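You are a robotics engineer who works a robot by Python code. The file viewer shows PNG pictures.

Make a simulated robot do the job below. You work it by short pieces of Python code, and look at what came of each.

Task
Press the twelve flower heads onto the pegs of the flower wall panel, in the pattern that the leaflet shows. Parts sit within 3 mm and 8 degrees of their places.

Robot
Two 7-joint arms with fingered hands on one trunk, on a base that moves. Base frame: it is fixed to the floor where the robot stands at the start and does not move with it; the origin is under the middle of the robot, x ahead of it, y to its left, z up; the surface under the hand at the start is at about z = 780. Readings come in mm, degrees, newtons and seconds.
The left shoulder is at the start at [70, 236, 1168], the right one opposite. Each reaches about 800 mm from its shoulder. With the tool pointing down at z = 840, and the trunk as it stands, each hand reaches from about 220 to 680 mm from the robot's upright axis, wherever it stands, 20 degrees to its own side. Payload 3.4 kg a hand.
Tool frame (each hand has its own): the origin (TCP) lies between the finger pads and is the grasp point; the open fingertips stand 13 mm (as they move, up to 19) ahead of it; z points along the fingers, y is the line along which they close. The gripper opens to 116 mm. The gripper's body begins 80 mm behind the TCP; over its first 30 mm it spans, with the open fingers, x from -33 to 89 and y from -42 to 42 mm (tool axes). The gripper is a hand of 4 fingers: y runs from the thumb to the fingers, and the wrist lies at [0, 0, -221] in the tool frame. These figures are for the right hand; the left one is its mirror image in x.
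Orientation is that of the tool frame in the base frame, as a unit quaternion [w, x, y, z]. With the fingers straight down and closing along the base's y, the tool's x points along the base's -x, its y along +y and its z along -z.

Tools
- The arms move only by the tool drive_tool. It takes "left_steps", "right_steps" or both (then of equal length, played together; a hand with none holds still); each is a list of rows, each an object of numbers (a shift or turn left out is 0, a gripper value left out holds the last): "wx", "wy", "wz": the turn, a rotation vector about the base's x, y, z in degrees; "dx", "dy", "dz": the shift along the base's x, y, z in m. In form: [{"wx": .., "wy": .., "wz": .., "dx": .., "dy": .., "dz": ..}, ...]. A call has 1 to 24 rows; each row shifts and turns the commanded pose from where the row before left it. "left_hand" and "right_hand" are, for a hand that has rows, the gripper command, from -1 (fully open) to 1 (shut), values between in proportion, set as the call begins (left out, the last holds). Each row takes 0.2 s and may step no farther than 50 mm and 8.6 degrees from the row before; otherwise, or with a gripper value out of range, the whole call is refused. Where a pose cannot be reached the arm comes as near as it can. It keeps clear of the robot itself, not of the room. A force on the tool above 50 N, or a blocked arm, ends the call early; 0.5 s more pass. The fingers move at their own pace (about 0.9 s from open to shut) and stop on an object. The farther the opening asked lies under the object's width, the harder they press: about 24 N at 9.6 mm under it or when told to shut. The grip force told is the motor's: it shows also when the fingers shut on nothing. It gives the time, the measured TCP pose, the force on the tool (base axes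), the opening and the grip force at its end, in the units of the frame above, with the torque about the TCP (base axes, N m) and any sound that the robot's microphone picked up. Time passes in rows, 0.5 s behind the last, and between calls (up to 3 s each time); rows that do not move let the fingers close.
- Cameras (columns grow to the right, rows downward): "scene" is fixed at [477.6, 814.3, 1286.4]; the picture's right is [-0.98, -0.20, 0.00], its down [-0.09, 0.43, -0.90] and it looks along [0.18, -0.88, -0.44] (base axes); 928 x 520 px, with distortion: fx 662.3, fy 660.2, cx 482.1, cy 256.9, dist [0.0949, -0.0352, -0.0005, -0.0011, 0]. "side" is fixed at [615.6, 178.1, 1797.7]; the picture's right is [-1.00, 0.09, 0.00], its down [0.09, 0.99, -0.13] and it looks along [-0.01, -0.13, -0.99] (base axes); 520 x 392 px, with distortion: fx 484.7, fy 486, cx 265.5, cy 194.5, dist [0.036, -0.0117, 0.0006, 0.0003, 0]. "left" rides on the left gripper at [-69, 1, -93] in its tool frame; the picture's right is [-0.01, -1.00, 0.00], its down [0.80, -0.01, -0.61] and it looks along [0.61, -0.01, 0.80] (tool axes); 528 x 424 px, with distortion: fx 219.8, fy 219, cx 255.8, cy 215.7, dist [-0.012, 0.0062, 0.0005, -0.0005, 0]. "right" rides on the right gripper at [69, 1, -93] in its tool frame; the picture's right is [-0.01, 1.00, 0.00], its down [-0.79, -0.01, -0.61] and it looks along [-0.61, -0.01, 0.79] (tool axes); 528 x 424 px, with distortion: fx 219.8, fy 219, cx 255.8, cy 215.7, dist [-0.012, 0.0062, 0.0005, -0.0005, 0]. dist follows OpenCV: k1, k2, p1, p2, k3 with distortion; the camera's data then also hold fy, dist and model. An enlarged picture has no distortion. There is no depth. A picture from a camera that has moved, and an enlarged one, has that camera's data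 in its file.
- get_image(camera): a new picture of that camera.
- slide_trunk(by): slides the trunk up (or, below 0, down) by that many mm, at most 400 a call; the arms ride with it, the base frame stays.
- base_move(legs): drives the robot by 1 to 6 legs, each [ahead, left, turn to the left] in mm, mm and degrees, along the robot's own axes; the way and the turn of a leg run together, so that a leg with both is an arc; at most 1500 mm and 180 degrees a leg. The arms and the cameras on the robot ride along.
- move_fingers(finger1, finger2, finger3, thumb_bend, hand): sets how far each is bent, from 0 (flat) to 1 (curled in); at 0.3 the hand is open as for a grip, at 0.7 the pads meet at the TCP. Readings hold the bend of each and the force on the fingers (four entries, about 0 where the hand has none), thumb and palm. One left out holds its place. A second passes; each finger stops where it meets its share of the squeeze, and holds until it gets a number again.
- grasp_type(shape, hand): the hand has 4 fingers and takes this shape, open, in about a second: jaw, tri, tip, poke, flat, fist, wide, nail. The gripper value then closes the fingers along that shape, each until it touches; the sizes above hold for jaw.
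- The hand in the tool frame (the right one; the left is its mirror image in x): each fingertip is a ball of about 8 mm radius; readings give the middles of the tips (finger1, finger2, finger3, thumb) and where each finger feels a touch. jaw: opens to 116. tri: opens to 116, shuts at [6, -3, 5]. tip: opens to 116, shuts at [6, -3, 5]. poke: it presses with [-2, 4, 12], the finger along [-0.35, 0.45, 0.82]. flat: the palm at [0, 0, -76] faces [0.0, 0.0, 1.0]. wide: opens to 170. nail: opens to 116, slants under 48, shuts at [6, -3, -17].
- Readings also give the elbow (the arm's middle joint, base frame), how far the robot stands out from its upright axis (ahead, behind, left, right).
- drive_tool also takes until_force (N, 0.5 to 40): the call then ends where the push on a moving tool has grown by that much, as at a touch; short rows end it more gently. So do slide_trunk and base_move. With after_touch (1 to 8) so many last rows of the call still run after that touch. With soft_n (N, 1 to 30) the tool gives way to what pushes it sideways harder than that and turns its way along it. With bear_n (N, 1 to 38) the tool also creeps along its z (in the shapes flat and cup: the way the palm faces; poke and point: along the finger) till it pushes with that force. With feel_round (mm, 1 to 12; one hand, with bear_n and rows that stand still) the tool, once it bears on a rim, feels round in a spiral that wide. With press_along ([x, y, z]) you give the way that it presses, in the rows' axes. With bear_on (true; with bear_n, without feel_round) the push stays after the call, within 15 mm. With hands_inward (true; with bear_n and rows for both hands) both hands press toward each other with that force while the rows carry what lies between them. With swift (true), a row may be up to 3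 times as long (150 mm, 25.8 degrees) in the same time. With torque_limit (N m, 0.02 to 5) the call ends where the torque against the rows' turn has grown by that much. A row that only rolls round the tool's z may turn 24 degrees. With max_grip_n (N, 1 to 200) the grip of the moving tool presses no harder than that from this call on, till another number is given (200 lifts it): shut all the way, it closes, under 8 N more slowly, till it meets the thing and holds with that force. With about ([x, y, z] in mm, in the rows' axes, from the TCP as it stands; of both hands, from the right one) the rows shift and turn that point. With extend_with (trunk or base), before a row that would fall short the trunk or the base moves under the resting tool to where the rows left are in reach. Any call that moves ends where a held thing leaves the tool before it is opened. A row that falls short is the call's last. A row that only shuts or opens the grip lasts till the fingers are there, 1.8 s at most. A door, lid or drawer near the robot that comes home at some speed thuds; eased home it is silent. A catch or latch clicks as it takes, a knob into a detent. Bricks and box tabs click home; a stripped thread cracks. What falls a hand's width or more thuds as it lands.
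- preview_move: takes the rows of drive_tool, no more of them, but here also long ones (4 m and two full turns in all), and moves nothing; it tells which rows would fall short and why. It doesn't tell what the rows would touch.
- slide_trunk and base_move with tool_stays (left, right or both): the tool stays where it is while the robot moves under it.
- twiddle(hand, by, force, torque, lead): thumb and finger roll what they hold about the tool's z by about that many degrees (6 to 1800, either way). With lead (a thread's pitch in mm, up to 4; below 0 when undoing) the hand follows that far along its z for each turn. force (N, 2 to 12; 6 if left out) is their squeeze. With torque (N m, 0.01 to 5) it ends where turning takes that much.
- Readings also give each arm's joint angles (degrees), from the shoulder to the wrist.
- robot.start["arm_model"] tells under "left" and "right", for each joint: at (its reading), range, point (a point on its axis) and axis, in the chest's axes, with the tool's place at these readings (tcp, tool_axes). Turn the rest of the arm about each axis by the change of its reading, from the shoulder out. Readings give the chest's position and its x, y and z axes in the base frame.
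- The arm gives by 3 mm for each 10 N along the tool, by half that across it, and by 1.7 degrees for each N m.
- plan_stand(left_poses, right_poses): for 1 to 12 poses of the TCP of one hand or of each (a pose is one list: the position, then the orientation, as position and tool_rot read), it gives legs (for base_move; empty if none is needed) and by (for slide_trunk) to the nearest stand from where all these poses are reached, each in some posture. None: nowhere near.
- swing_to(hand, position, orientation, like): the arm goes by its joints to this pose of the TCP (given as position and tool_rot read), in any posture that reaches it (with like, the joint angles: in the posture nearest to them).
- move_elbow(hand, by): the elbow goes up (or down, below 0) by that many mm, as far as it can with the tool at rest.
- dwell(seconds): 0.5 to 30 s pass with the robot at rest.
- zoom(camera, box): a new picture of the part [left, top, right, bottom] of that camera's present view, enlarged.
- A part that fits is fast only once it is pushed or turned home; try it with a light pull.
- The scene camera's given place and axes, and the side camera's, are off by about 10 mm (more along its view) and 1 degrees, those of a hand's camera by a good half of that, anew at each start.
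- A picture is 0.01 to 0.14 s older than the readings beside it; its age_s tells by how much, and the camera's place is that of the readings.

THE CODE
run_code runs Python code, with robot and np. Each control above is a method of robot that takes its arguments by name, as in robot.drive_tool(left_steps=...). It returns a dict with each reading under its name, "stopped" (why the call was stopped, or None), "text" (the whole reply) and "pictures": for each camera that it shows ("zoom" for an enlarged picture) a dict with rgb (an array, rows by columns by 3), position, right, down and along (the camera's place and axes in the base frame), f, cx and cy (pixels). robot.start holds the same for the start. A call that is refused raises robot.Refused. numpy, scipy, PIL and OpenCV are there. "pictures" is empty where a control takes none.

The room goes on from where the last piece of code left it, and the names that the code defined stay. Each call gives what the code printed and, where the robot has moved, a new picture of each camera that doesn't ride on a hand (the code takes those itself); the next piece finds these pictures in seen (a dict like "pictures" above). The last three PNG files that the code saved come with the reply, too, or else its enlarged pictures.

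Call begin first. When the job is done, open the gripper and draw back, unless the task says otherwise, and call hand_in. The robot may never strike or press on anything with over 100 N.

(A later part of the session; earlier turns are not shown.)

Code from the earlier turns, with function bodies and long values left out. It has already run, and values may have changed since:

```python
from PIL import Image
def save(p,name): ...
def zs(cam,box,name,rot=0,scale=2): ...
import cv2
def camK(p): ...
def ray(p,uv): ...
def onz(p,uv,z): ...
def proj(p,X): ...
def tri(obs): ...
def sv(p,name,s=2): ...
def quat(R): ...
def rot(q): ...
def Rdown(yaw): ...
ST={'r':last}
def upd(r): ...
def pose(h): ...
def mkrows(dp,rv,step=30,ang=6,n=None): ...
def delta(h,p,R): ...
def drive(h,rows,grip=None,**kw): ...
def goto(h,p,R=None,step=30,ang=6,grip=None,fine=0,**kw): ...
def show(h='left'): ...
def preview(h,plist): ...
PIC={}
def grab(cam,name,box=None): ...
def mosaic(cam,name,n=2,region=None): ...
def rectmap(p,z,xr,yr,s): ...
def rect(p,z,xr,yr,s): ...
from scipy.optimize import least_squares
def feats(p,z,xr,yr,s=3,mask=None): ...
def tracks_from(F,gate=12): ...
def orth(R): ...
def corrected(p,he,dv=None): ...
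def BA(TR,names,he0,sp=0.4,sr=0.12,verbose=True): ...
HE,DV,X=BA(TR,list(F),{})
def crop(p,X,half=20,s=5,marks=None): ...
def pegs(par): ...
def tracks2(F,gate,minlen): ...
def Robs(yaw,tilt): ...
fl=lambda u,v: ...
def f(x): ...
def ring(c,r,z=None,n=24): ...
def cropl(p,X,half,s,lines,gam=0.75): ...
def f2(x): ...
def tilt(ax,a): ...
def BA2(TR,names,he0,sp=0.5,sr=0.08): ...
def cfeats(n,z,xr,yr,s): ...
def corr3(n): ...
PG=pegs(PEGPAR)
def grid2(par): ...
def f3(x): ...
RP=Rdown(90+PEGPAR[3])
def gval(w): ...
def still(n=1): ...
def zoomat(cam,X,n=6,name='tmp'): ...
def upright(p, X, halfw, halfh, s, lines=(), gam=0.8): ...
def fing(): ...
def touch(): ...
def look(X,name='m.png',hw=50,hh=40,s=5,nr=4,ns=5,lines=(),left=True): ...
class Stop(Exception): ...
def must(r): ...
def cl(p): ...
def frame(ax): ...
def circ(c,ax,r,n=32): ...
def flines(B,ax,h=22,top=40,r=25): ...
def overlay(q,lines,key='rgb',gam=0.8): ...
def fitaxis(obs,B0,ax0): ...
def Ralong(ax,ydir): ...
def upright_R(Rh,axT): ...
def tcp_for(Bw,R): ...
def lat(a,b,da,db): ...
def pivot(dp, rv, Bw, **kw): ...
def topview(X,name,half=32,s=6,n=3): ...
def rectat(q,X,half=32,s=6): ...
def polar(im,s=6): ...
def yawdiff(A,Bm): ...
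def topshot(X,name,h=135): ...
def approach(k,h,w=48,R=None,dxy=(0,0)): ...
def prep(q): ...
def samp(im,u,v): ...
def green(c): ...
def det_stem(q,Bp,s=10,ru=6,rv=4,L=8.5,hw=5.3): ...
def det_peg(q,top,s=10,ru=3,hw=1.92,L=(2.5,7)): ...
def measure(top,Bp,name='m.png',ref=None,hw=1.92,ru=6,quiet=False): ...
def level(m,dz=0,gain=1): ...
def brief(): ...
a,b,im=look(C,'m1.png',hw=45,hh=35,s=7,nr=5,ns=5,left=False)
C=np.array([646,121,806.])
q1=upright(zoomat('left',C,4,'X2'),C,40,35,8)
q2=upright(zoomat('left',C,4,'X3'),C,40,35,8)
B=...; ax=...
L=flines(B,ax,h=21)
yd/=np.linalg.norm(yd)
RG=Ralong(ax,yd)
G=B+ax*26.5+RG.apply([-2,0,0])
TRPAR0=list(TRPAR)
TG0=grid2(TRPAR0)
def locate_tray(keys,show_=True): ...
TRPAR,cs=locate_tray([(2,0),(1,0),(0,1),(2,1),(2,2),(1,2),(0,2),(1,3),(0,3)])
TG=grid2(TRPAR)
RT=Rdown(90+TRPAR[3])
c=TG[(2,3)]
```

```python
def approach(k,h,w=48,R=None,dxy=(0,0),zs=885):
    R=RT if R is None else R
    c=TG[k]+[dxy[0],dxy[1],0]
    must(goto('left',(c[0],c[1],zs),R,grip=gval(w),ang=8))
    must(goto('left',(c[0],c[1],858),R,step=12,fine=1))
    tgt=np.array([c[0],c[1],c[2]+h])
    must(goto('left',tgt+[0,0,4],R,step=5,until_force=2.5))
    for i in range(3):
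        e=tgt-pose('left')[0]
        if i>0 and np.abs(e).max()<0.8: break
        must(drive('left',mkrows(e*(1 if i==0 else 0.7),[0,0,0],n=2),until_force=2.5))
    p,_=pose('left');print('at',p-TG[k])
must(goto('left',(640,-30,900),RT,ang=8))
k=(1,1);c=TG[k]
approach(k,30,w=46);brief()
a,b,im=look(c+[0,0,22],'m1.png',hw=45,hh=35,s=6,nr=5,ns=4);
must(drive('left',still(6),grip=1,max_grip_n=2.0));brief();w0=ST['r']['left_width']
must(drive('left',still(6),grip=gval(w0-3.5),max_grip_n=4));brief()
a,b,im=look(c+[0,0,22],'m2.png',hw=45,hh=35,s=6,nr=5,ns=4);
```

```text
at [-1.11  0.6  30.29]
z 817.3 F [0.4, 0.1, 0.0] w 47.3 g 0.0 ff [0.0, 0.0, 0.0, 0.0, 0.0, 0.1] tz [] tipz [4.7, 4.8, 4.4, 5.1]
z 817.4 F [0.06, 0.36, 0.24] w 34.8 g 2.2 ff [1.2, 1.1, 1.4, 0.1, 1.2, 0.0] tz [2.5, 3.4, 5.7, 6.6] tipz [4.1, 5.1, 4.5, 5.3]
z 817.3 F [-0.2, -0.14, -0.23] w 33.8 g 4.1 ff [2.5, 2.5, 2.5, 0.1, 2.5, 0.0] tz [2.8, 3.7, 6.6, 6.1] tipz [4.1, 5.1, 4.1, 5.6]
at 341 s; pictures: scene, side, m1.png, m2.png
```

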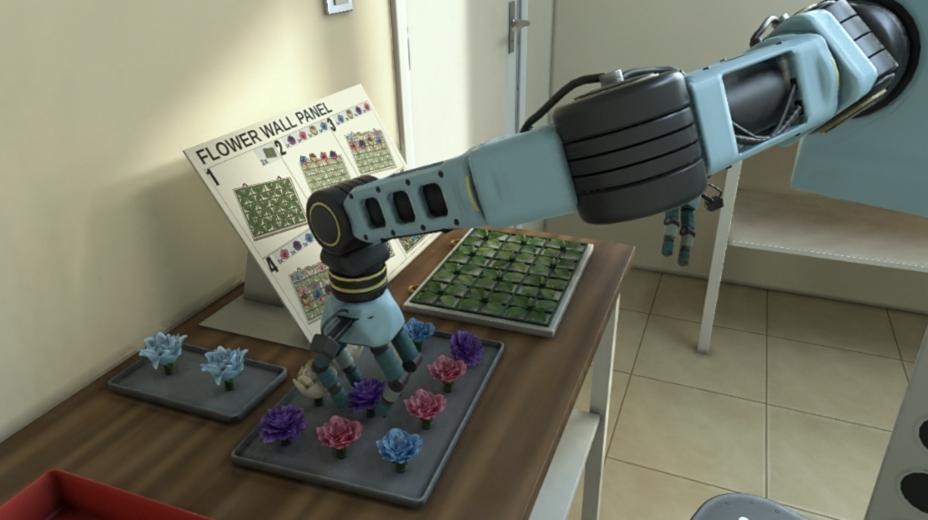

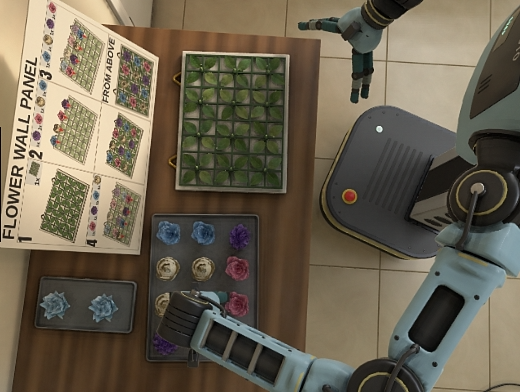

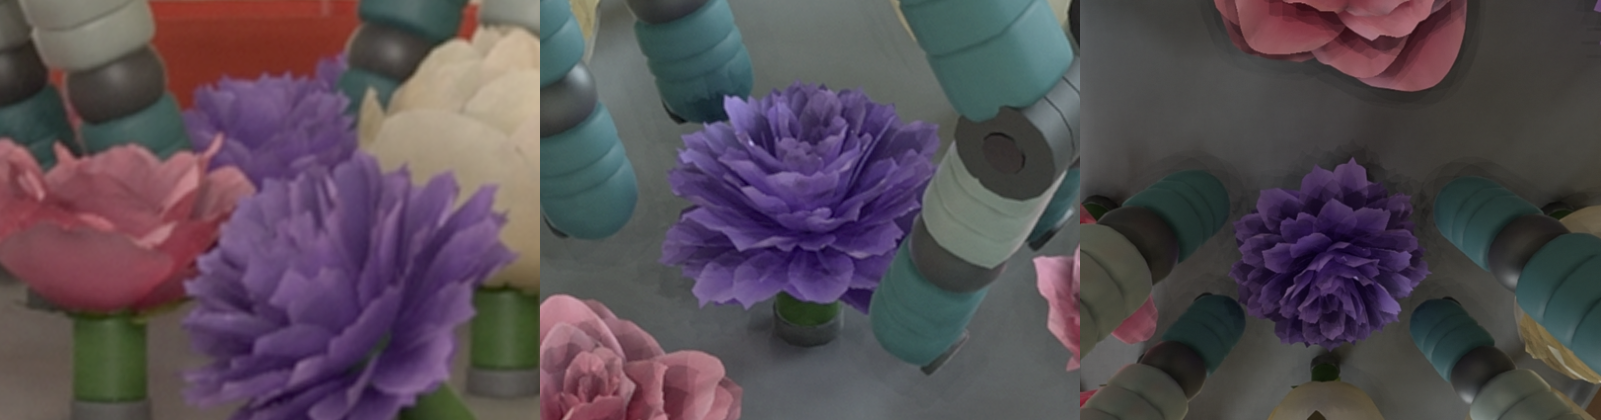

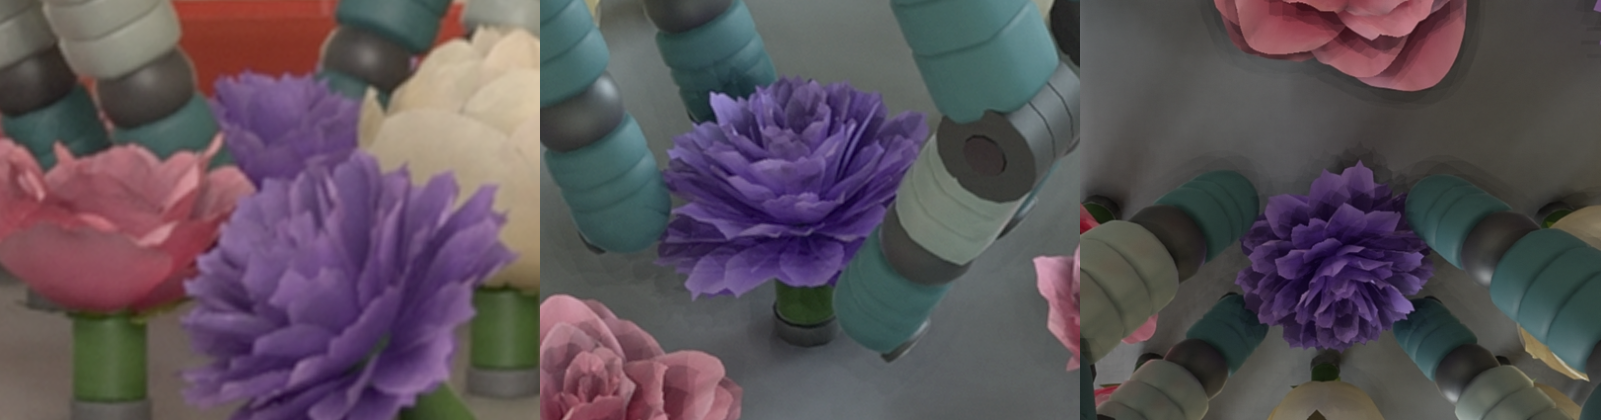

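```python
HG=30
must(drive('left',mkrows([0,0,14],[0,0,0],step=2.5),until_force=4));brief()
must(goto('left',(c[0],c[1],880),RT,step=8));brief()
P=PG[(0,3)];top=P+[0,0,2.3]
must(goto('left',(690,0,878),RP,step=14));brief()
must(goto('left',(P[0],P[1],866),RP,step=14));brief()
must(goto('left',(P[0],P[1],top[2]+HG+8),RP,step=4));brief()
m=measure(top,top+[0,0,8])
```

```text
z 829.8 F [0.2, -0.5, -0.7] w 33.8 g 4.2 ff [2.5, 2.5, 2.4, 0.1, 2.5, 0.0] tz [3.2, 3.6, 7.0, 5.7] tipz [4.1, 5.1, 4.1, 5.6]
z 879.8 F [0.3, -0.2, -0.5] w 34.1 g 3.8 ff [2.5, 2.7, 2.4, 0.0, 2.5, 0.0] tz [3.2, 4.1, 7.3, 6.1] tipz [5.6, 5.1, 4.1, 5.6]
z 880.4 F [0.3, -0.3, -0.3] w 33.9 g 4.0 ff [2.8, 2.8, 2.2, 0.0, 2.6, 0.0] tz [3.1, 4.1, 6.4, 4.8] tipz [5.6, 5.1, 4.1, 3.6]
z 865.8 F [0.2, -0.1, -0.2] w 33.9 g 3.7 ff [2.8, 3.1, 2.2, 0.0, 2.9, 0.0] tz [3.3, 4.5, 6.8, 4.9] tipz [5.6, 5.1, 4.1, 4.5]
z 849.6 F [-0.6, 0.1, -0.5] w 34.3 g 3.4 ff [2.7, 3.1, 2.1, 0.1, 2.6, 0.0] tz [2.8, 4.0, 6.8, 5.0] tipz [4.1, 5.1, 4.1, 4.5]
off [1.78 0.49] lean [ 3.55 -4.28] gap 7.6 q [3.84 4.11 1.71 1.49] tcp [ 697.  -234.5  849.6] F [-0.6, 0.1, -0.5] w 34.3
at 355 s; pictures: scene, side, m.png
```

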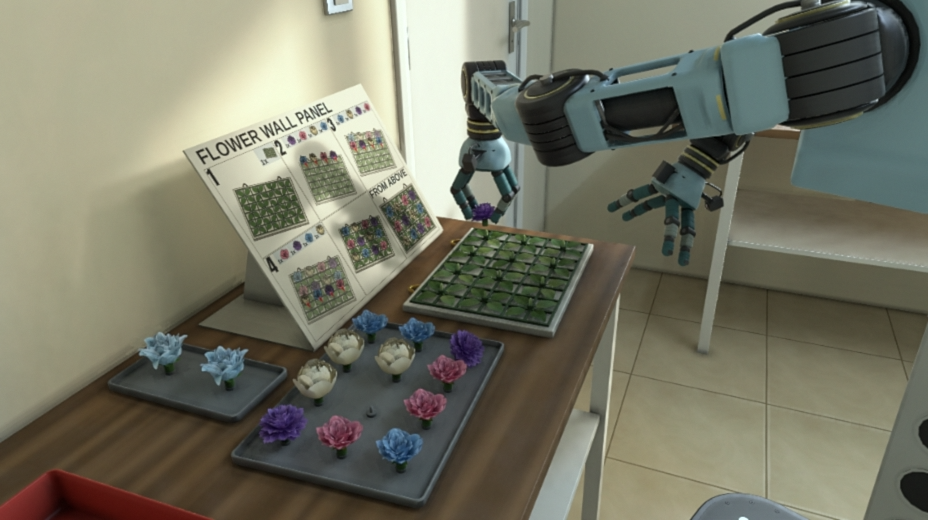

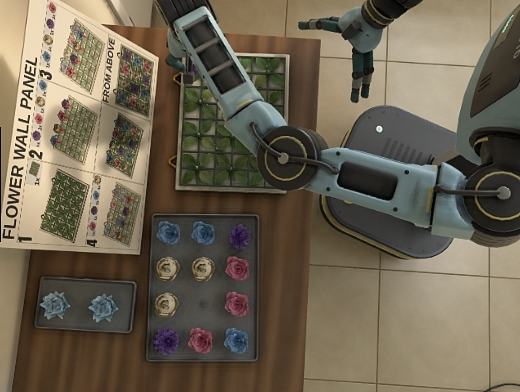

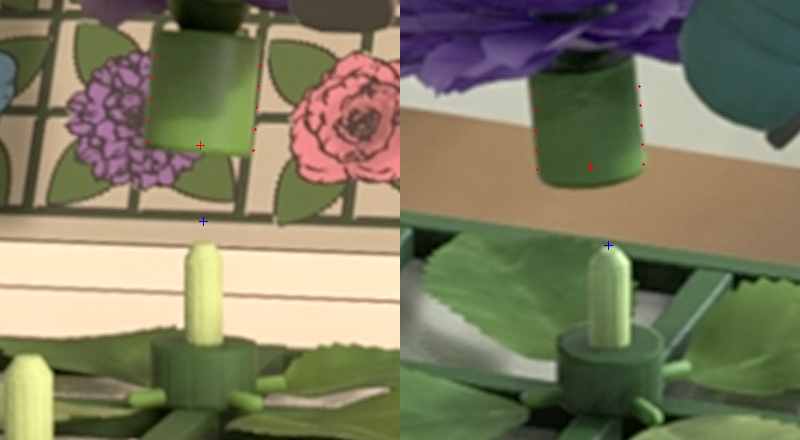

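```python
def det_peg(q,top,s=10,ru=3,hw=1.92,L=(5.5,9)):
    im=prep(q);u0,v0=proj(q,top)[0];el=np.arcsin(-q['along'][2]);ce,se=np.cos(el),np.sin(el)
    ln=10.15*ce+1.95*se
    U,V=np.meshgrid(u0+np.arange(-ru,ru+.01,0.05)*s,v0+ln*s+np.arange(-3,3.01,0.1)*s);U=U.ravel()[:,None];V=V.ravel()[:,None]
    t=np.linspace(0.8,3.8,8)*s;tot=0;lum=lambda c:c.mean(-1)
    for sg in(-1,1):
        uu=U+s*sg*hw+0*t;vv=V-t
        i=samp(im,uu-sg*0.3*s,vv);o=samp(im,uu+sg*0.3*s,vv)
        tot=tot+np.tanh(np.linalg.norm(i-o,axis=-1)/50).mean(1)
    xs=np.linspace(-1.2,1.2,7)*s
    tot=tot+1.5*np.tanh((lum(samp(im,U+xs,V-0.35*s+0*xs))-lum(samp(im,U+xs,V+0.35*s+0*xs)))/50).mean(1)
    i=tot.argmax()
    return np.array([U[i,0],V[i,0]-ln*s]),tot[i]
m=measure(top,top+[0,0,9],name=None)
level(m,-3)
m=measure(top,top+[0,0,m['gap']-3],name=None);ims=[m['im']]
for i in range(5):
    if m['gap']<2.2 and np.linalg.norm(m['off'])<0.6: break
    dz=-min(2,max(0,m['gap']-2.0))
    must(drive('left',mkrows([-0.7*m['off'][0],-0.7*m['off'][1],dz],[0,0,0],n=2)))
    m=measure(top,top+[0,0,m['gap']+dz],name=None,ru=3)
Image.fromarray(np.hstack(ims+[m['im']])).save('m.png')
```

```text
off [1.82 0.55] lean [ 4.6  -4.19] gap 9.6 q [3.86 4.12 2.87 1.99] tcp [ 697.  -234.5  849.6] F [-0.6, 0.1, -0.5] w 34.3
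off [-1.47  0.64] lean [ 4.43 -0.79] gap 7.1 q [3.88 4.11 2.91 1.98] tcp [ 690.6 -233.   848.2] F [0.1, -0.4, -0.4] w 34.3
off [0.49 0.03] lean [ 1.28 -1.04] gap 4.2 q [3.98 4.06 2.84 1.97] tcp [ 694.5 -233.9  844.5] F [-0.3, 0.3, 0.1] w 34.7
off [0.97 0.12] lean [2.63 0.21] gap 2.1 q [4.03 3.84 2.92 1.94] tcp [ 694.8 -233.5  842.3] F [-0.3, 0.2, 0.4] w 34.7
off [0.19 0.7 ] lean [ 3.5  -1.43] gap 2.5 q [4.09 3.79 2.94 1.93] tcp [ 694.1 -234.   843.3] F [-0.5, -0.5, 1.0] w 34.6
off [ 0.09 -0.4 ] lean [3.68 0.29] gap 1.7 q [4.07 3.83 2.94 1.94] tcp [ 693.5 -235.5  842. ] F [-0.8, -0.2, 0.1] w 34.7
at 361 s; pictures: scene, side, m.png
```

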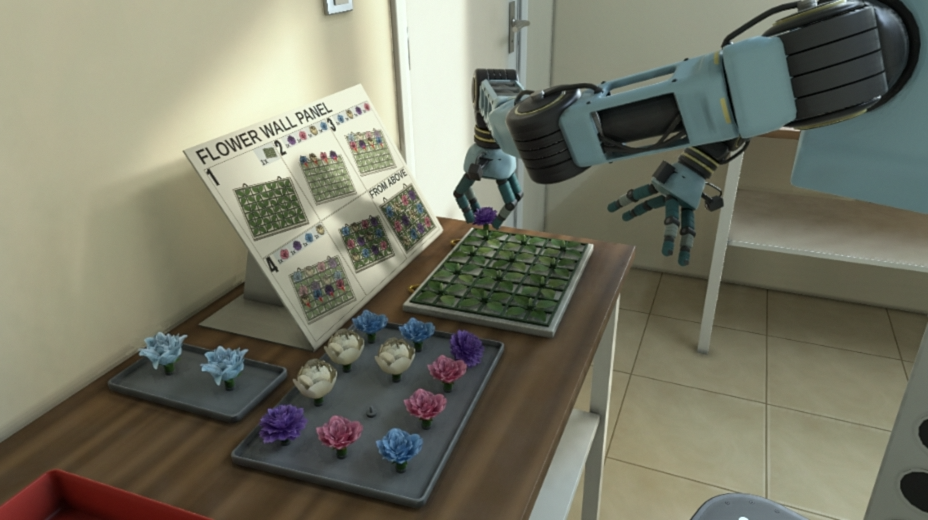

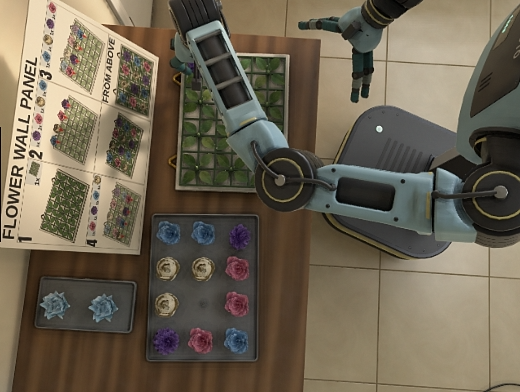

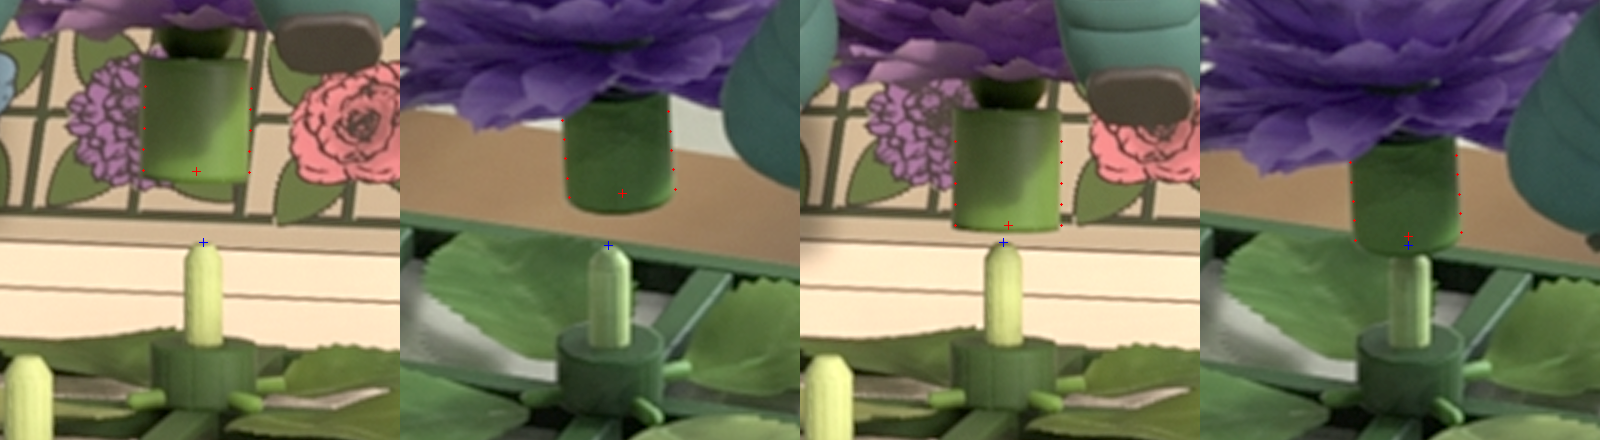

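```python
ims=[]
for i in range(6):
    corr=-0.5*m['off'] if m['gap']>-0.5 else np.zeros(2)
    must(drive('left',mkrows([corr[0],corr[1],-1.0],[0,0,0],n=1)+still(3)))
    m=measure(top,top+[0,0,m['gap']-1],name=None,ru=3);brief();ims.append(m['im'][120:380,60:340]);ims.append(m['im'][120:380,460:740])
    if ST['r']['left_mean force'][2]>1.2 or np.linalg.norm(m['tilt'])>7 or np.linalg.norm(m['off'])>1.5: break
Image.fromarray(np.vstack([np.hstack(ims[0::2]),np.hstack(ims[1::2])])).save('m.png')
```

```text
off [-0.02  0.68] lean [ 2.97 -1.47] gap 0.8 q [4.08 3.93 2.97 1.92] tcp [ 692.9 -232.6  840.8] F [0.2, 0.1, -0.25] w 34.7
z 840.8 F [0.2, 0.1, -0.25] w 34.7 g 4.0 ff [2.8, 3.0, 2.1, 0.1, 2.6, 0.1] tz [3.0, 4.2, 7.2, 4.9] tipz [4.1, 4.4, 3.1, 4.5]
off [-0.62 -0.49] lean [ 4.43 -0.79] gap -0.0 q [4.05 3.97 2.97 1.93] tcp [ 693.8 -234.2  840.6] F [0.26, -0.04, 0.08] w 34.3
z 840.6 F [0.26, -0.04, 0.08] w 34.3 g 3.6 ff [2.7, 3.0, 2.3, 0.0, 2.5, 0.1] tz [2.3, 4.0, 8.2, 4.6] tipz [4.6, 4.4, 3.1, 4.5]
off [-0.28 -0.19] lean [ 3.79 -0.27] gap -0.6 q [4.03 3.99 2.95 1.91] tcp [ 693.4 -234.6  839.8] F [0.04, 0.09, 0.54] w 34.5
z 839.8 F [0.04, 0.09, 0.54] w 34.5 g 3.9 ff [2.8, 3.0, 2.4, 0.1, 2.7, 0.0] tz [2.9, 4.6, 7.0, 5.3] tipz [4.3, 4.4, 3.1, 4.5]
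off [-0.1 -0.1] lean [ 4.96 -0.75] gap -1.8 q [3.99 3.94 2.94 1.89] tcp [ 692.6 -234.3  838.4] F [0.75, -0.29, 1.87] w 34.4
z 838.4 F [0.75, -0.29, 1.87] w 34.4 g 4.2 ff [2.8, 3.0, 3.1, 0.1, 3.0, 0.0] tz [3.4, 4.0, 7.2, 4.9] tipz [4.3, 4.4, 3.1, 4.5]
at 367 s; pictures: scene, side, m.png
```

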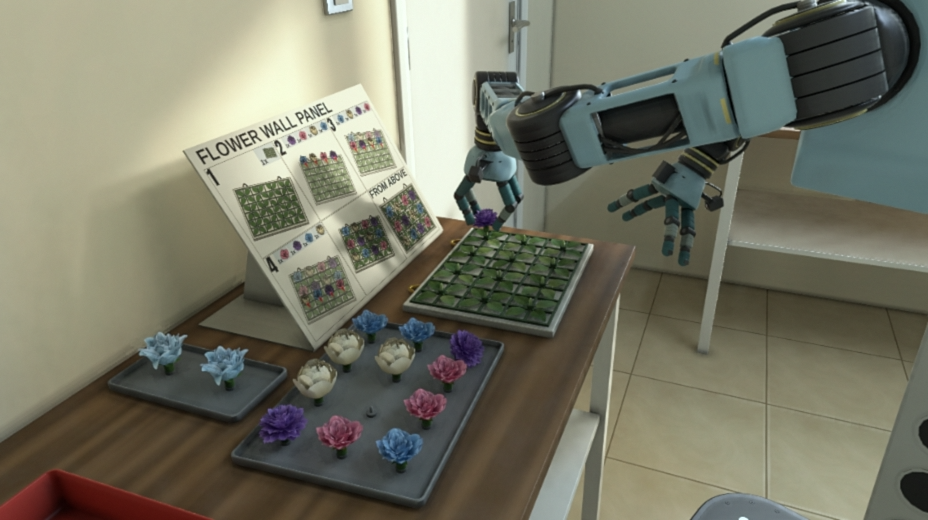

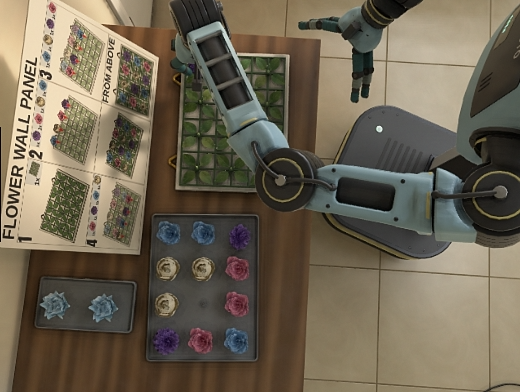

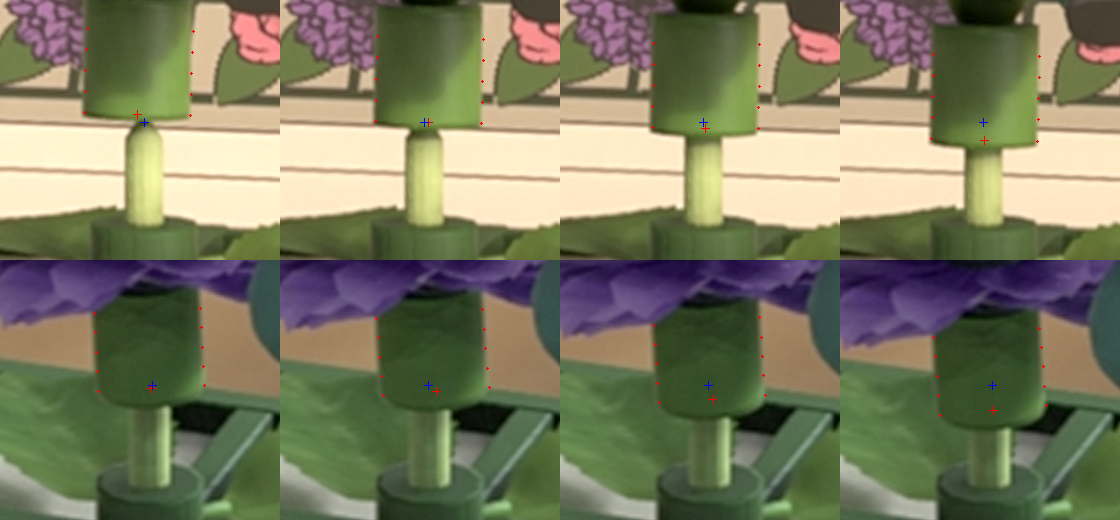

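```python
ims=[]
for i in range(4):
    r=must(drive('left',mkrows([-0.25,0,-0.8],[0,0,0],n=1)+still(3)))
    g0=m['gap']
    m=measure(top,top+[0,0,m['gap']-0.5],name=None,ru=3);brief();ims.append(m['im'][120:380,60:340]);ims.append(m['im'][120:380,460:740])
    extra=[k for k in r if 'sound' in k or 'hear' in k]
    if extra: print([(k,r[k]) for k in extra])
    if ST['r']['left_mean force'][2]>5.5 or np.linalg.norm(m['tilt'])>8 or ST['r']['left_width']<32.5: break
Image.fromarray(np.vstack([np.hstack(ims[0::2]),np.hstack(ims[1::2])])).save('m.png')
```

```text
off [-0.02 -0.12] lean [ 5.37 -0.14] gap -1.8 q [4.   3.95 2.95 1.89] tcp [ 693.1 -234.3  838.3] F [-0.36, -0.11, 1.92] w 34.5
z 838.3 F [-0.36, -0.11, 1.92] w 34.5 g 3.6 ff [2.7, 3.1, 2.7, 0.0, 2.6, 0.1] tz [3.2, 4.6, 7.5, 5.1] tipz [4.3, 4.4, 3.1, 4.5]
off [-0.04 -0.01] lean [ 6.13 -1.22] gap -3.0 q [4.03 3.93 2.99 1.89] tcp [ 694.6 -234.3  835.3] F [-0.73, -0.43, 2.67] w 34.5
z 835.3 F [-0.73, -0.43, 2.67] w 34.5 g 4.3 ff [2.8, 3.3, 2.8, 0.0, 2.7, 0.0] tz [3.3, 3.3, 6.7, 4.9] tipz [4.3, 4.4, 3.1, 4.5]
off [-0.07 -0.1 ] lean [ 5.89 -0.1 ] gap -3.6 q [3.95 3.86 2.97 1.86] tcp [ 695.  -234.1  836.4] F [-0.53, -0.7, 3.38] w 34.5
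z 836.4 F [-0.53, -0.7, 3.38] w 34.5 g 3.9 ff [2.7, 3.3, 2.7, 0.0, 2.5, 0.0] tz [2.9, 3.5, 6.8, 5.1] tipz [4.3, 4.4, 3.1, 4.5]
off [ 0.01 -0.12] lean [ 4.84 -0.18] gap -3.9 q [4.02 3.85 3.02 1.81] tcp [ 694.6 -234.2  836.1] F [0.3, -0.44, 3.51] w 34.4
z 836.1 F [0.3, -0.44, 3.51] w 34.4 g 3.8 ff [2.7, 3.1, 3.4, 0.1, 2.9, 0.0] tz [3.0, 3.2, 6.9, 4.9] tipz [4.3, 4.4, 3.1, 4.5]
at 373 s; pictures: scene, side, m.png
```

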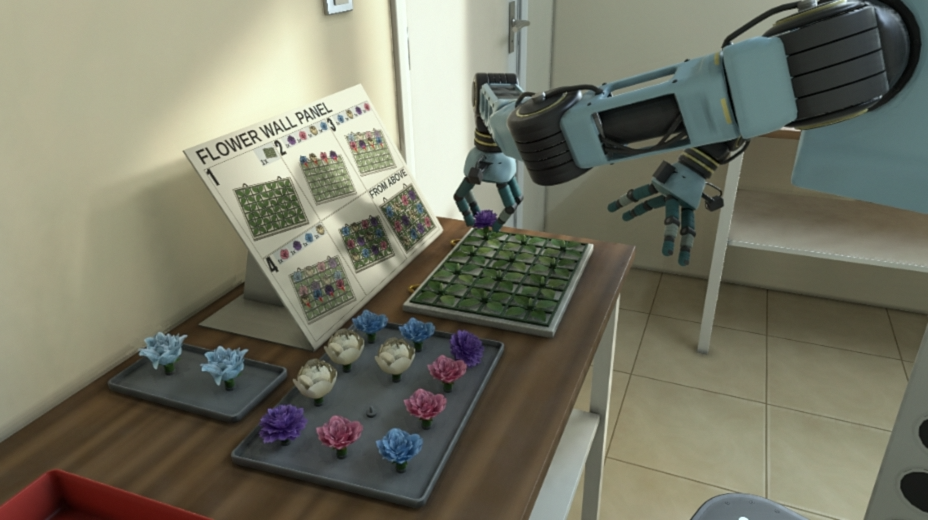

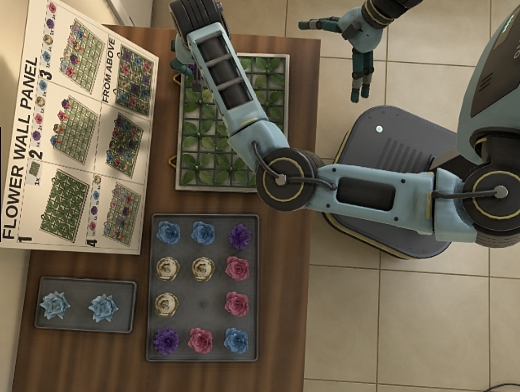

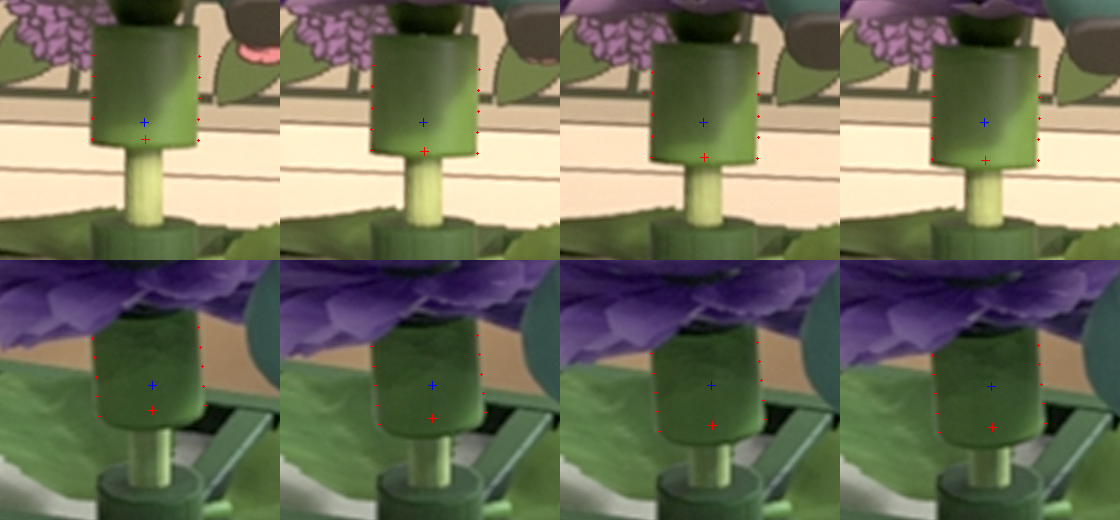

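```python
must(drive('left',mkrows([0,0,1.0],[0,0,0],n=1)+still(1)));brief()
must(drive('left',still(3),grip=gval(46)));brief()
m=measure(top,top+[0,0,-4],name='m1.png',ru=3)
must(drive('left',mkrows([0,0,40],[0,0,0],step=6),until_force=3))
must(goto('left',(P[0],P[1],890),RP))
upd(robot.grasp_type(shape='poke',hand='left'));print(ST['r']['left_fingertips'],ST['r']['left_width'])
a,b,im=look(P+[0,0,45],'m2.png',hw=65,hh=60,s=4,nr=3,ns=4);
```

```text
z 836.1 F [1.6, -0.1, 2.8] w 34.7 g 3.6 ff [2.7, 3.1, 3.5, 0.0, 3.3, 0.0] tz [2.9, 4.2, 6.7, 4.9] tipz [4.0, 4.4, 3.1, 4.5]
z 834.6 F [0.34, 0.0, 1.17] w 45.7 g 0.0 ff [0.0, 0.1, 0.0, 0.1, 0.0, 0.0] tz [] tipz [3.5, 3.7, 4.1, 4.2]
off [ 0.05 -0.12] lean [ 7.82 -1.66] gap -3.8 q [4.06 3.84 2.97 1.83] tcp [ 693.7 -235.1  834.6] F [0.34, 0.0, 1.17] w 45.7
[[-19.4, 11.8, -17.0], [19.3, 12.1, -16.9], [19.5, -10.9, -19.0], [-3.2, 2.2, 6.1]] 0.1
at 380 s; pictures: scene, side, m1.png, m2.png
```

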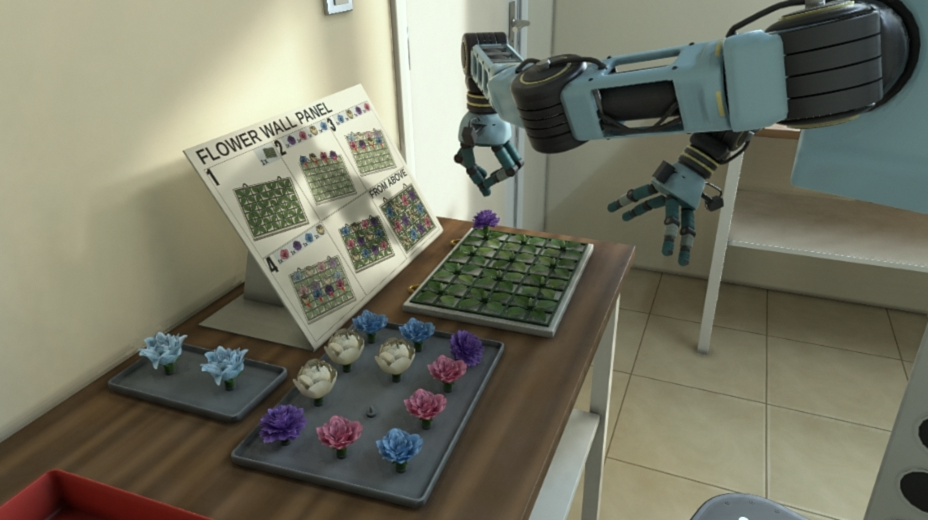

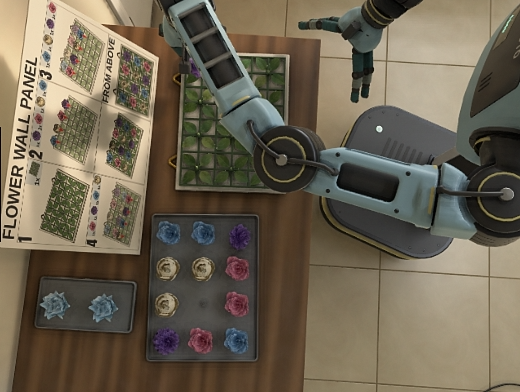

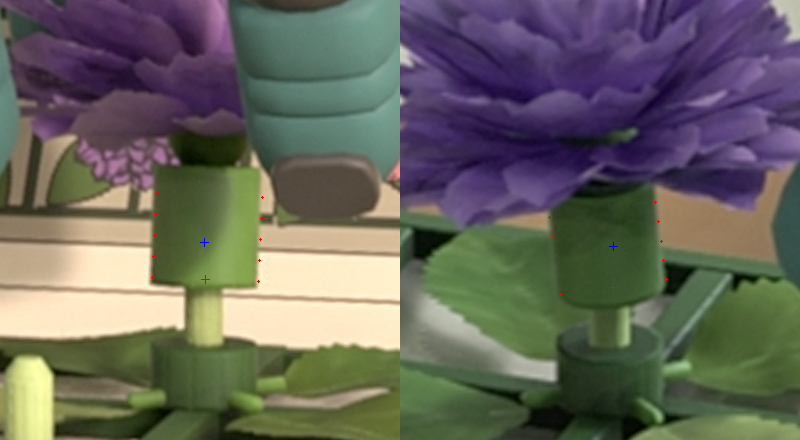

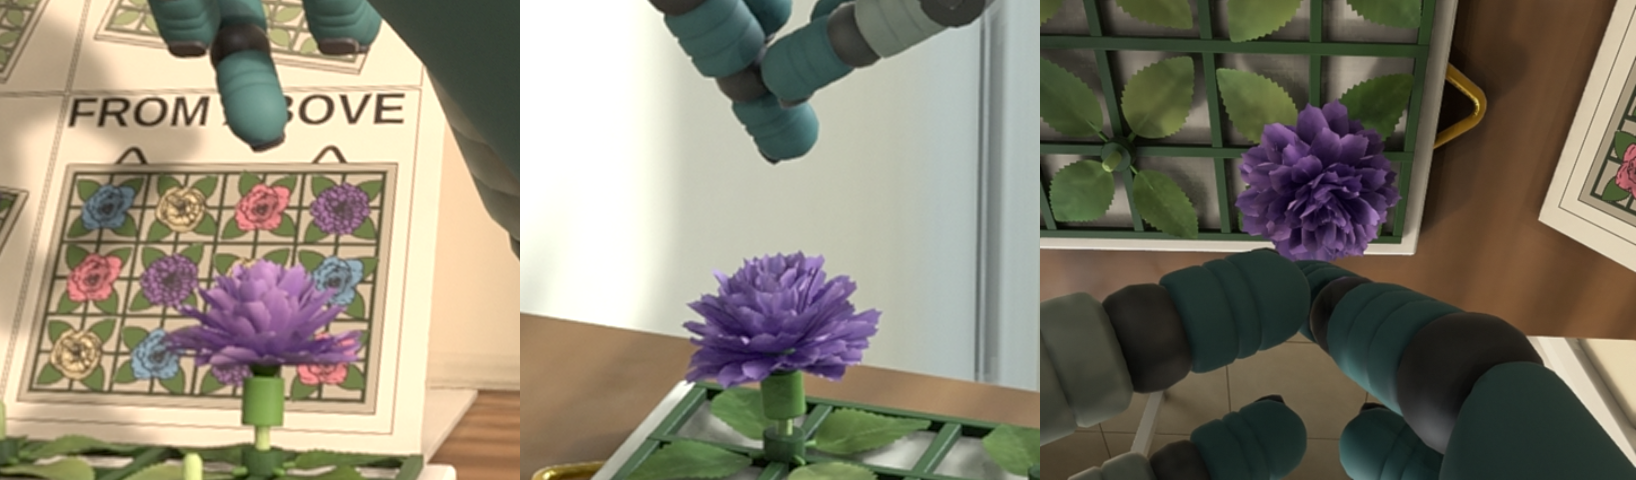

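```python
must(goto('left',(P[0],P[1],868),RP,step=6,fine=1));show()
r=drive('left',mkrows([0,0,-10],[0,0,0],step=1),until_force=2);brief()
ims=[]
for i in range(6):
    r=must(drive('left',mkrows([0,0,-2],[0,0,0],n=2)+still(2)))
    m=measure(top,top+[0,0,m['gap']-1],name=None,ru=3,quiet=True);print('gap %.1f'%m['gap'],m['tilt'],end=' ');brief();ims.append(m['im'][140:420,80:320]);ims.append(m['im'][140:420,480:720])
    ex=[l for l in r['text'].split('\n') if not l.startswith(('left','right','clock','trunk','robot','stands','chest'))]
    if ex: print(ex)
    if ST['r']['left_mean force'][2]>13 or np.linalg.norm(m['tilt'])>10: break
Image.fromarray(np.vstack([np.hstack(ims[0::2]),np.hstack(ims[1::2])])).save('m.png')
a,b,im=look(P+[0,0,25],'m2.png',hw=45,hh=40,s=5,nr=4,ns=5);
```

```text
left p [ 693.3 -236.2  869.6] rv [ 0.13 -0.5  82.78] F [0.4, -0.5, -0.3] w 0.1 g 0.0 j [72.0, 13.6, -70.6, 53.6, -113.2, 91.3, 60.0] el [549.9, 36.0, 1097.5]
STOPPED stopped in row 8 (left hand): the force on the tool changed by as much as was asked; the commanded pose now lies on the row's line, as far along as the tool got
z 864.4 F [0.0, 0.3, 1.4] w 0.1 g 0.0 ff [0.0, 0.1, 0.0, 0.0, 0.7, 0.0] tz [None, None, None, 15.6] tipz [-21.1, -21.3, -21.3, 6.5]
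gap -4.0 [ 6.36 -2.34] z 863.5 F [-0.18, 0.0, 3.25] w 0.1 g 0.0 ff [0.0, 0.0, 0.1, 0.0, 3.7, 0.0] tz [None, None, None, 15.9] tipz [-21.1, -21.3, -21.3, 6.5]
gap -5.3 [ 3.02 -4.32] z 862.6 F [-0.14, 0.62, 5.84] w 0.1 g 0.0 ff [0.1, 0.0, 0.0, 0.1, 6.5, 0.0] tz [None, None, None, 15.9] tipz [-21.1, -21.3, -21.3, 6.0]
gap -8.9 [ 6.59 -3.47] z 860.6 F [-0.59, 0.87, 7.34] w 0.1 g 0.1 ff [0.0, 0.1, 0.0, 0.1, 7.2, 0.1] tz [None, None, None, 16.3] tipz [-21.1, -21.3, -21.3, 5.8]
gap -9.5 [ 5.95 -2.95] z 857.6 F [-0.22, 1.1, 7.02] w 0.1 g 0.0 ff [0.0, 0.0, 0.0, 0.0, 7.2, 0.0] tz [None, None, None, 16.3] tipz [-21.1, -21.3, -21.3, 6.6]
['heard: snap']
gap -9.7 [ 1.63 -2.72] z 856.7 F [-0.55, 1.74, 9.73] w 0.1 g 0.0 ff [0.0, 0.0, 0.1, 0.0, 10.0, 0.1] tz [None, None, None, 14.9] tipz [-21.1, -21.3, -21.3, 5.3]
gap -9.7 [ 1.4 -1.6] z 857.1 F [-1.2, 2.24, 12.95] w 0.1 g 0.1 ff [0.0, 0.0, 0.0, 0.1, 13.4, 0.0] tz [None, None, None, 14.8] tipz [-21.1, -21.3, -21.3, 5.3]
at 391 s; pictures: scene, side, m.png, m2.png
```

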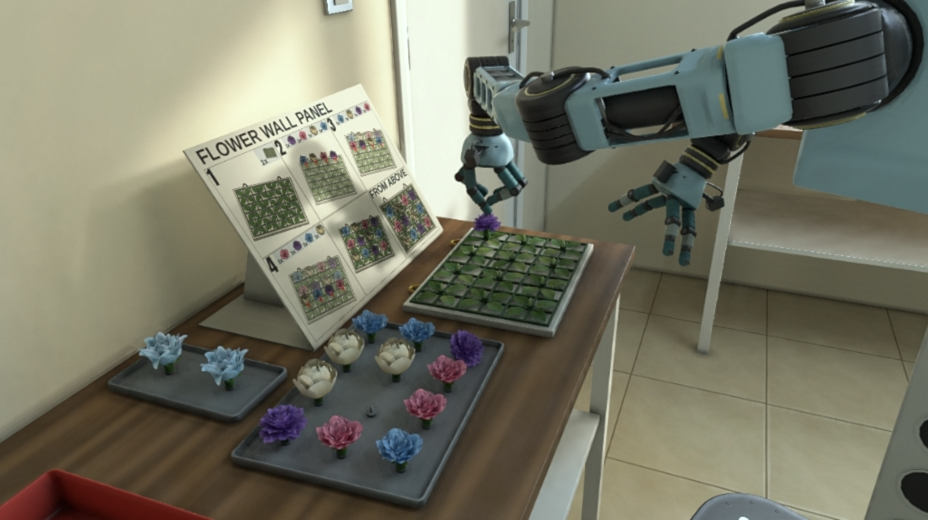

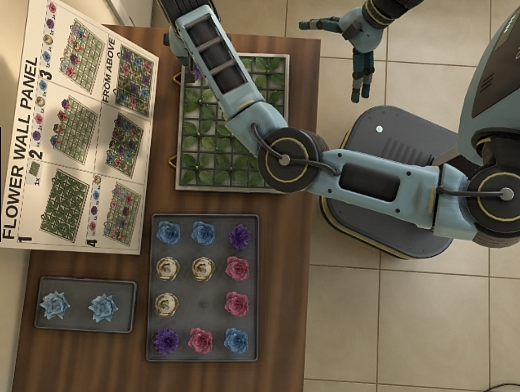

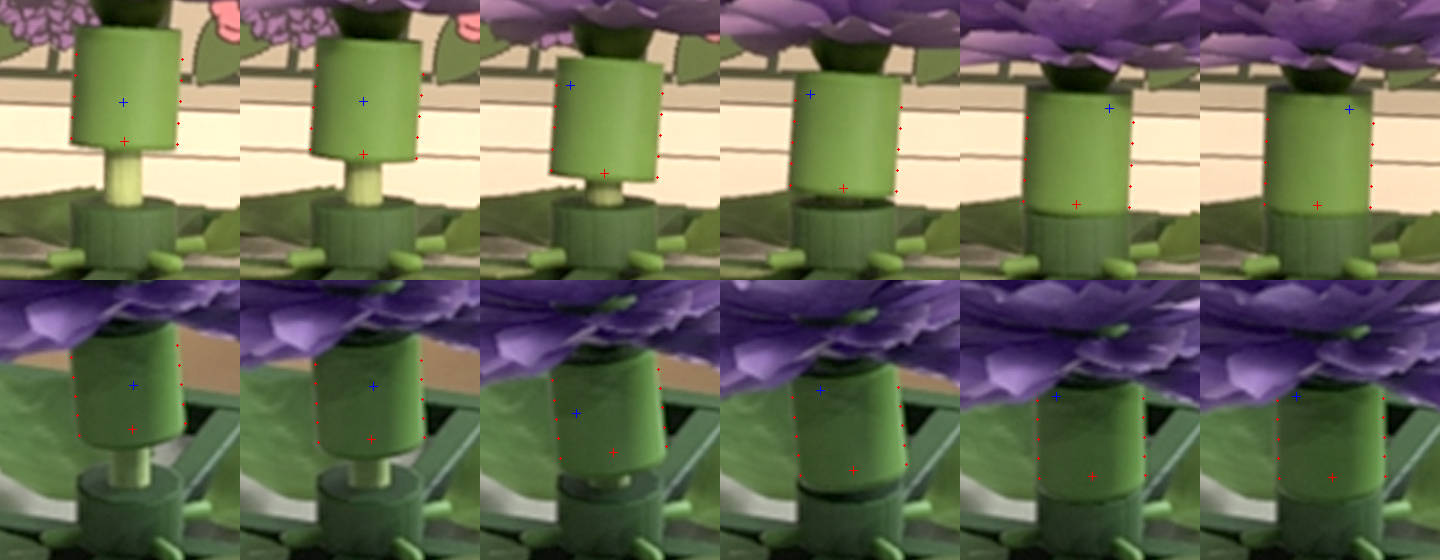

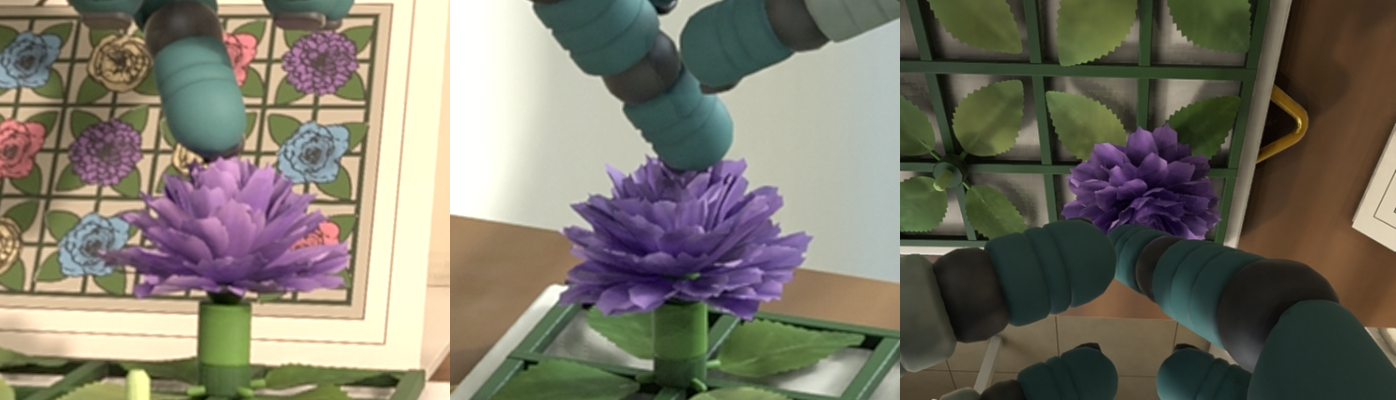

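```python
must(drive('left',mkrows([0,0,12],[0,0,0],step=3)));must(goto('left',(P[0],P[1],895),RP))
upd(robot.grasp_type(shape='jaw',hand='left'))
must(goto('left',(660,60,900),RT,grip=gval(46)))
k=(2,2);c=TG[k]
approach(k,34,w=46);brief()
ims=[]
a,b,im=look(c+[0,0,22],None,hw=45,hh=30,s=6,nr=5,ns=5);ims.append(im)
must(drive('left',still(5),grip=gval(25),max_grip_n=1.5));brief();touch()
a,b,im=look(c+[0,0,22],None,hw=45,hh=30,s=6,nr=5,ns=5);ims.append(im)
Image.fromarray(np.vstack(ims)).save('m.png')
```

```text
at [ 0.09  0.39 34.59]
z 821.6 F [-0.1, 0.2, 0.2] w 46.1 g 0.1 ff [0.1, 0.0, 0.0, 0.0, 0.1, 0.0] tz [] tipz [4.8, 5.6, 4.2, 4.3]
STOPPED stopped in row 3 (left hand): the held thing left the tool; the commanded pose is now the measured one
Traceback (most recent call last):
  File "code78", line 9, in <module>
    must(drive('left',still(5),grip=gval(25),max_grip_n=1.5));brief();touch()
    ~~~~^^^^^^^^^^^^^^^^^^^^^^^^^^^^^^^^^^^^^^^^^^^^^^^^^^^^^
  File "code30", line 4, in must
    if r['stopped']: raise Stop(r['stopped'])
                     ^^^^^^^^^^^^^^^^^^^^^^^^
Stop: stopped in row 3 (left hand): the held thing left the tool; the commanded pose is now the measured one
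at 407 s; pictures: scene, side, 946_zoom.png, 948_zoom.png, 949_zoom.png
```

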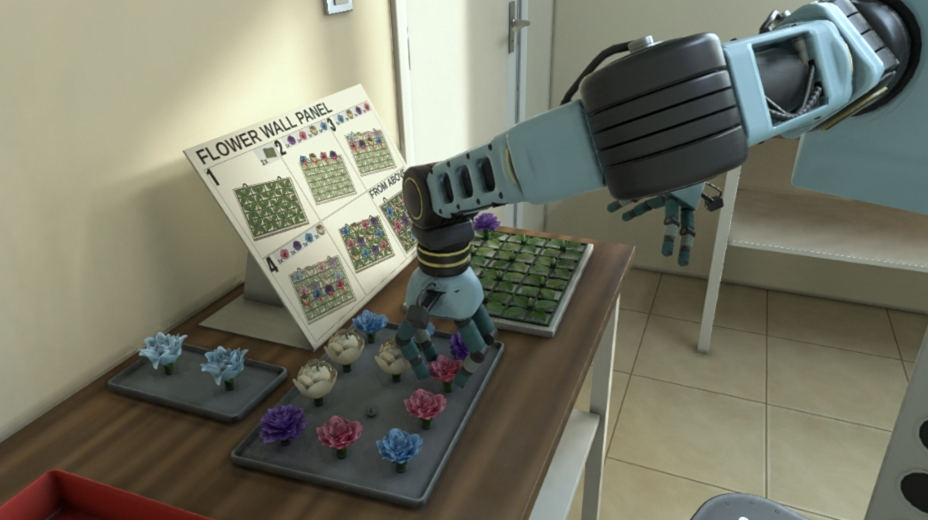

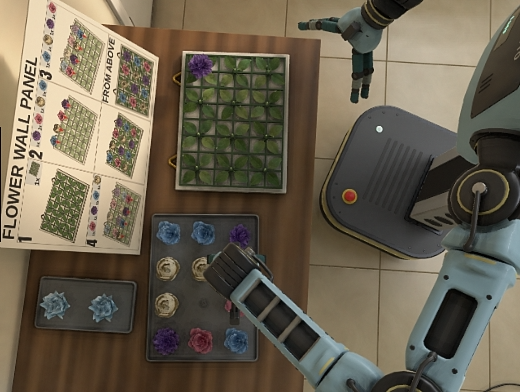

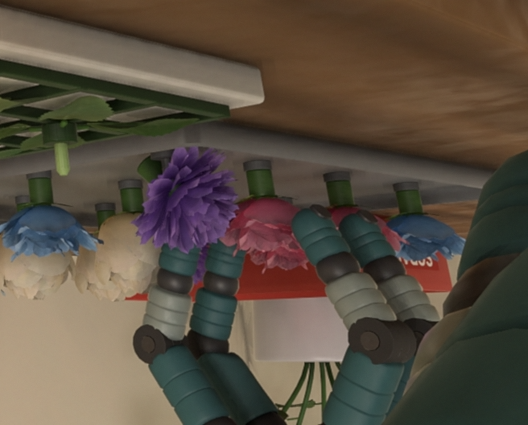

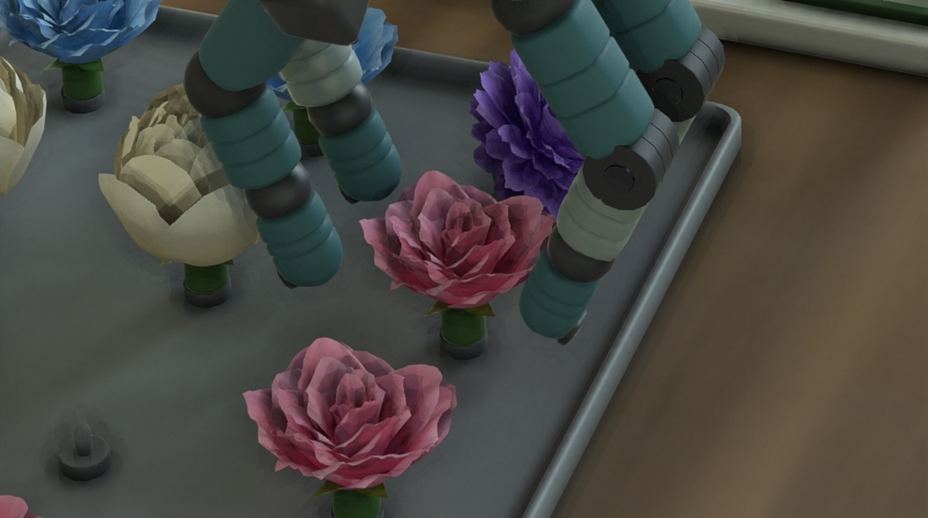

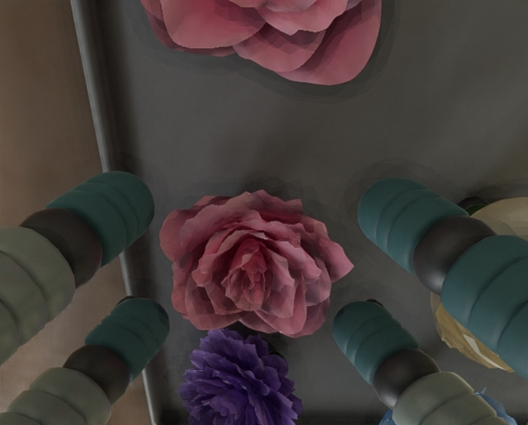

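```python
touch();upd(robot.dwell(seconds=1));brief();touch()
a,b,im=look(c+[0,0,22],None,hw=45,hh=30,s=6,nr=5,ns=5);ims.append(im)
Image.fromarray(np.vstack(ims)).save('m.png')
```

```text
z 821.9 w 33.4 ff [0.7, 1.1, 1.6, 0.0, 0.0, 0.0] F [0.11, -0.04, 0.18] 
  tips [[-18.9, 23.6, 4.7], [18.7, 24.4, 3.7], [19.6, -26.9, 5.3], [-19.0, -23.7, 3.8]] 
  touch [[-15.9, 17.5, 0.7], [16.4, 18.6, 5.9], [17.4, -22.3, 8.1], None]
z 821.9 F [-0.04, -0.46, 0.53] w 33.4 g 1.6 ff [0.7, 1.1, 1.5, 0.1, 0.0, 0.0] tz [1.0, 4.7, 8.7, None] tipz [4.7, 3.7, 5.3, 3.8]
z 821.9 w 33.4 ff [0.7, 1.1, 1.5, 0.1, 0.0, 0.0] F [-0.04, -0.46, 0.53] 
  tips [[-18.9, 23.6, 4.7], [18.7, 24.4, 3.7], [19.6, -26.9, 5.3], [-19.0, -23.7, 3.8]] 
  touch [[-16.0, 18.0, 1.0], [16.2, 18.2, 4.7], [16.2, -21.8, 8.7], None]
at 414 s; pictures: scene, side, m.png
```

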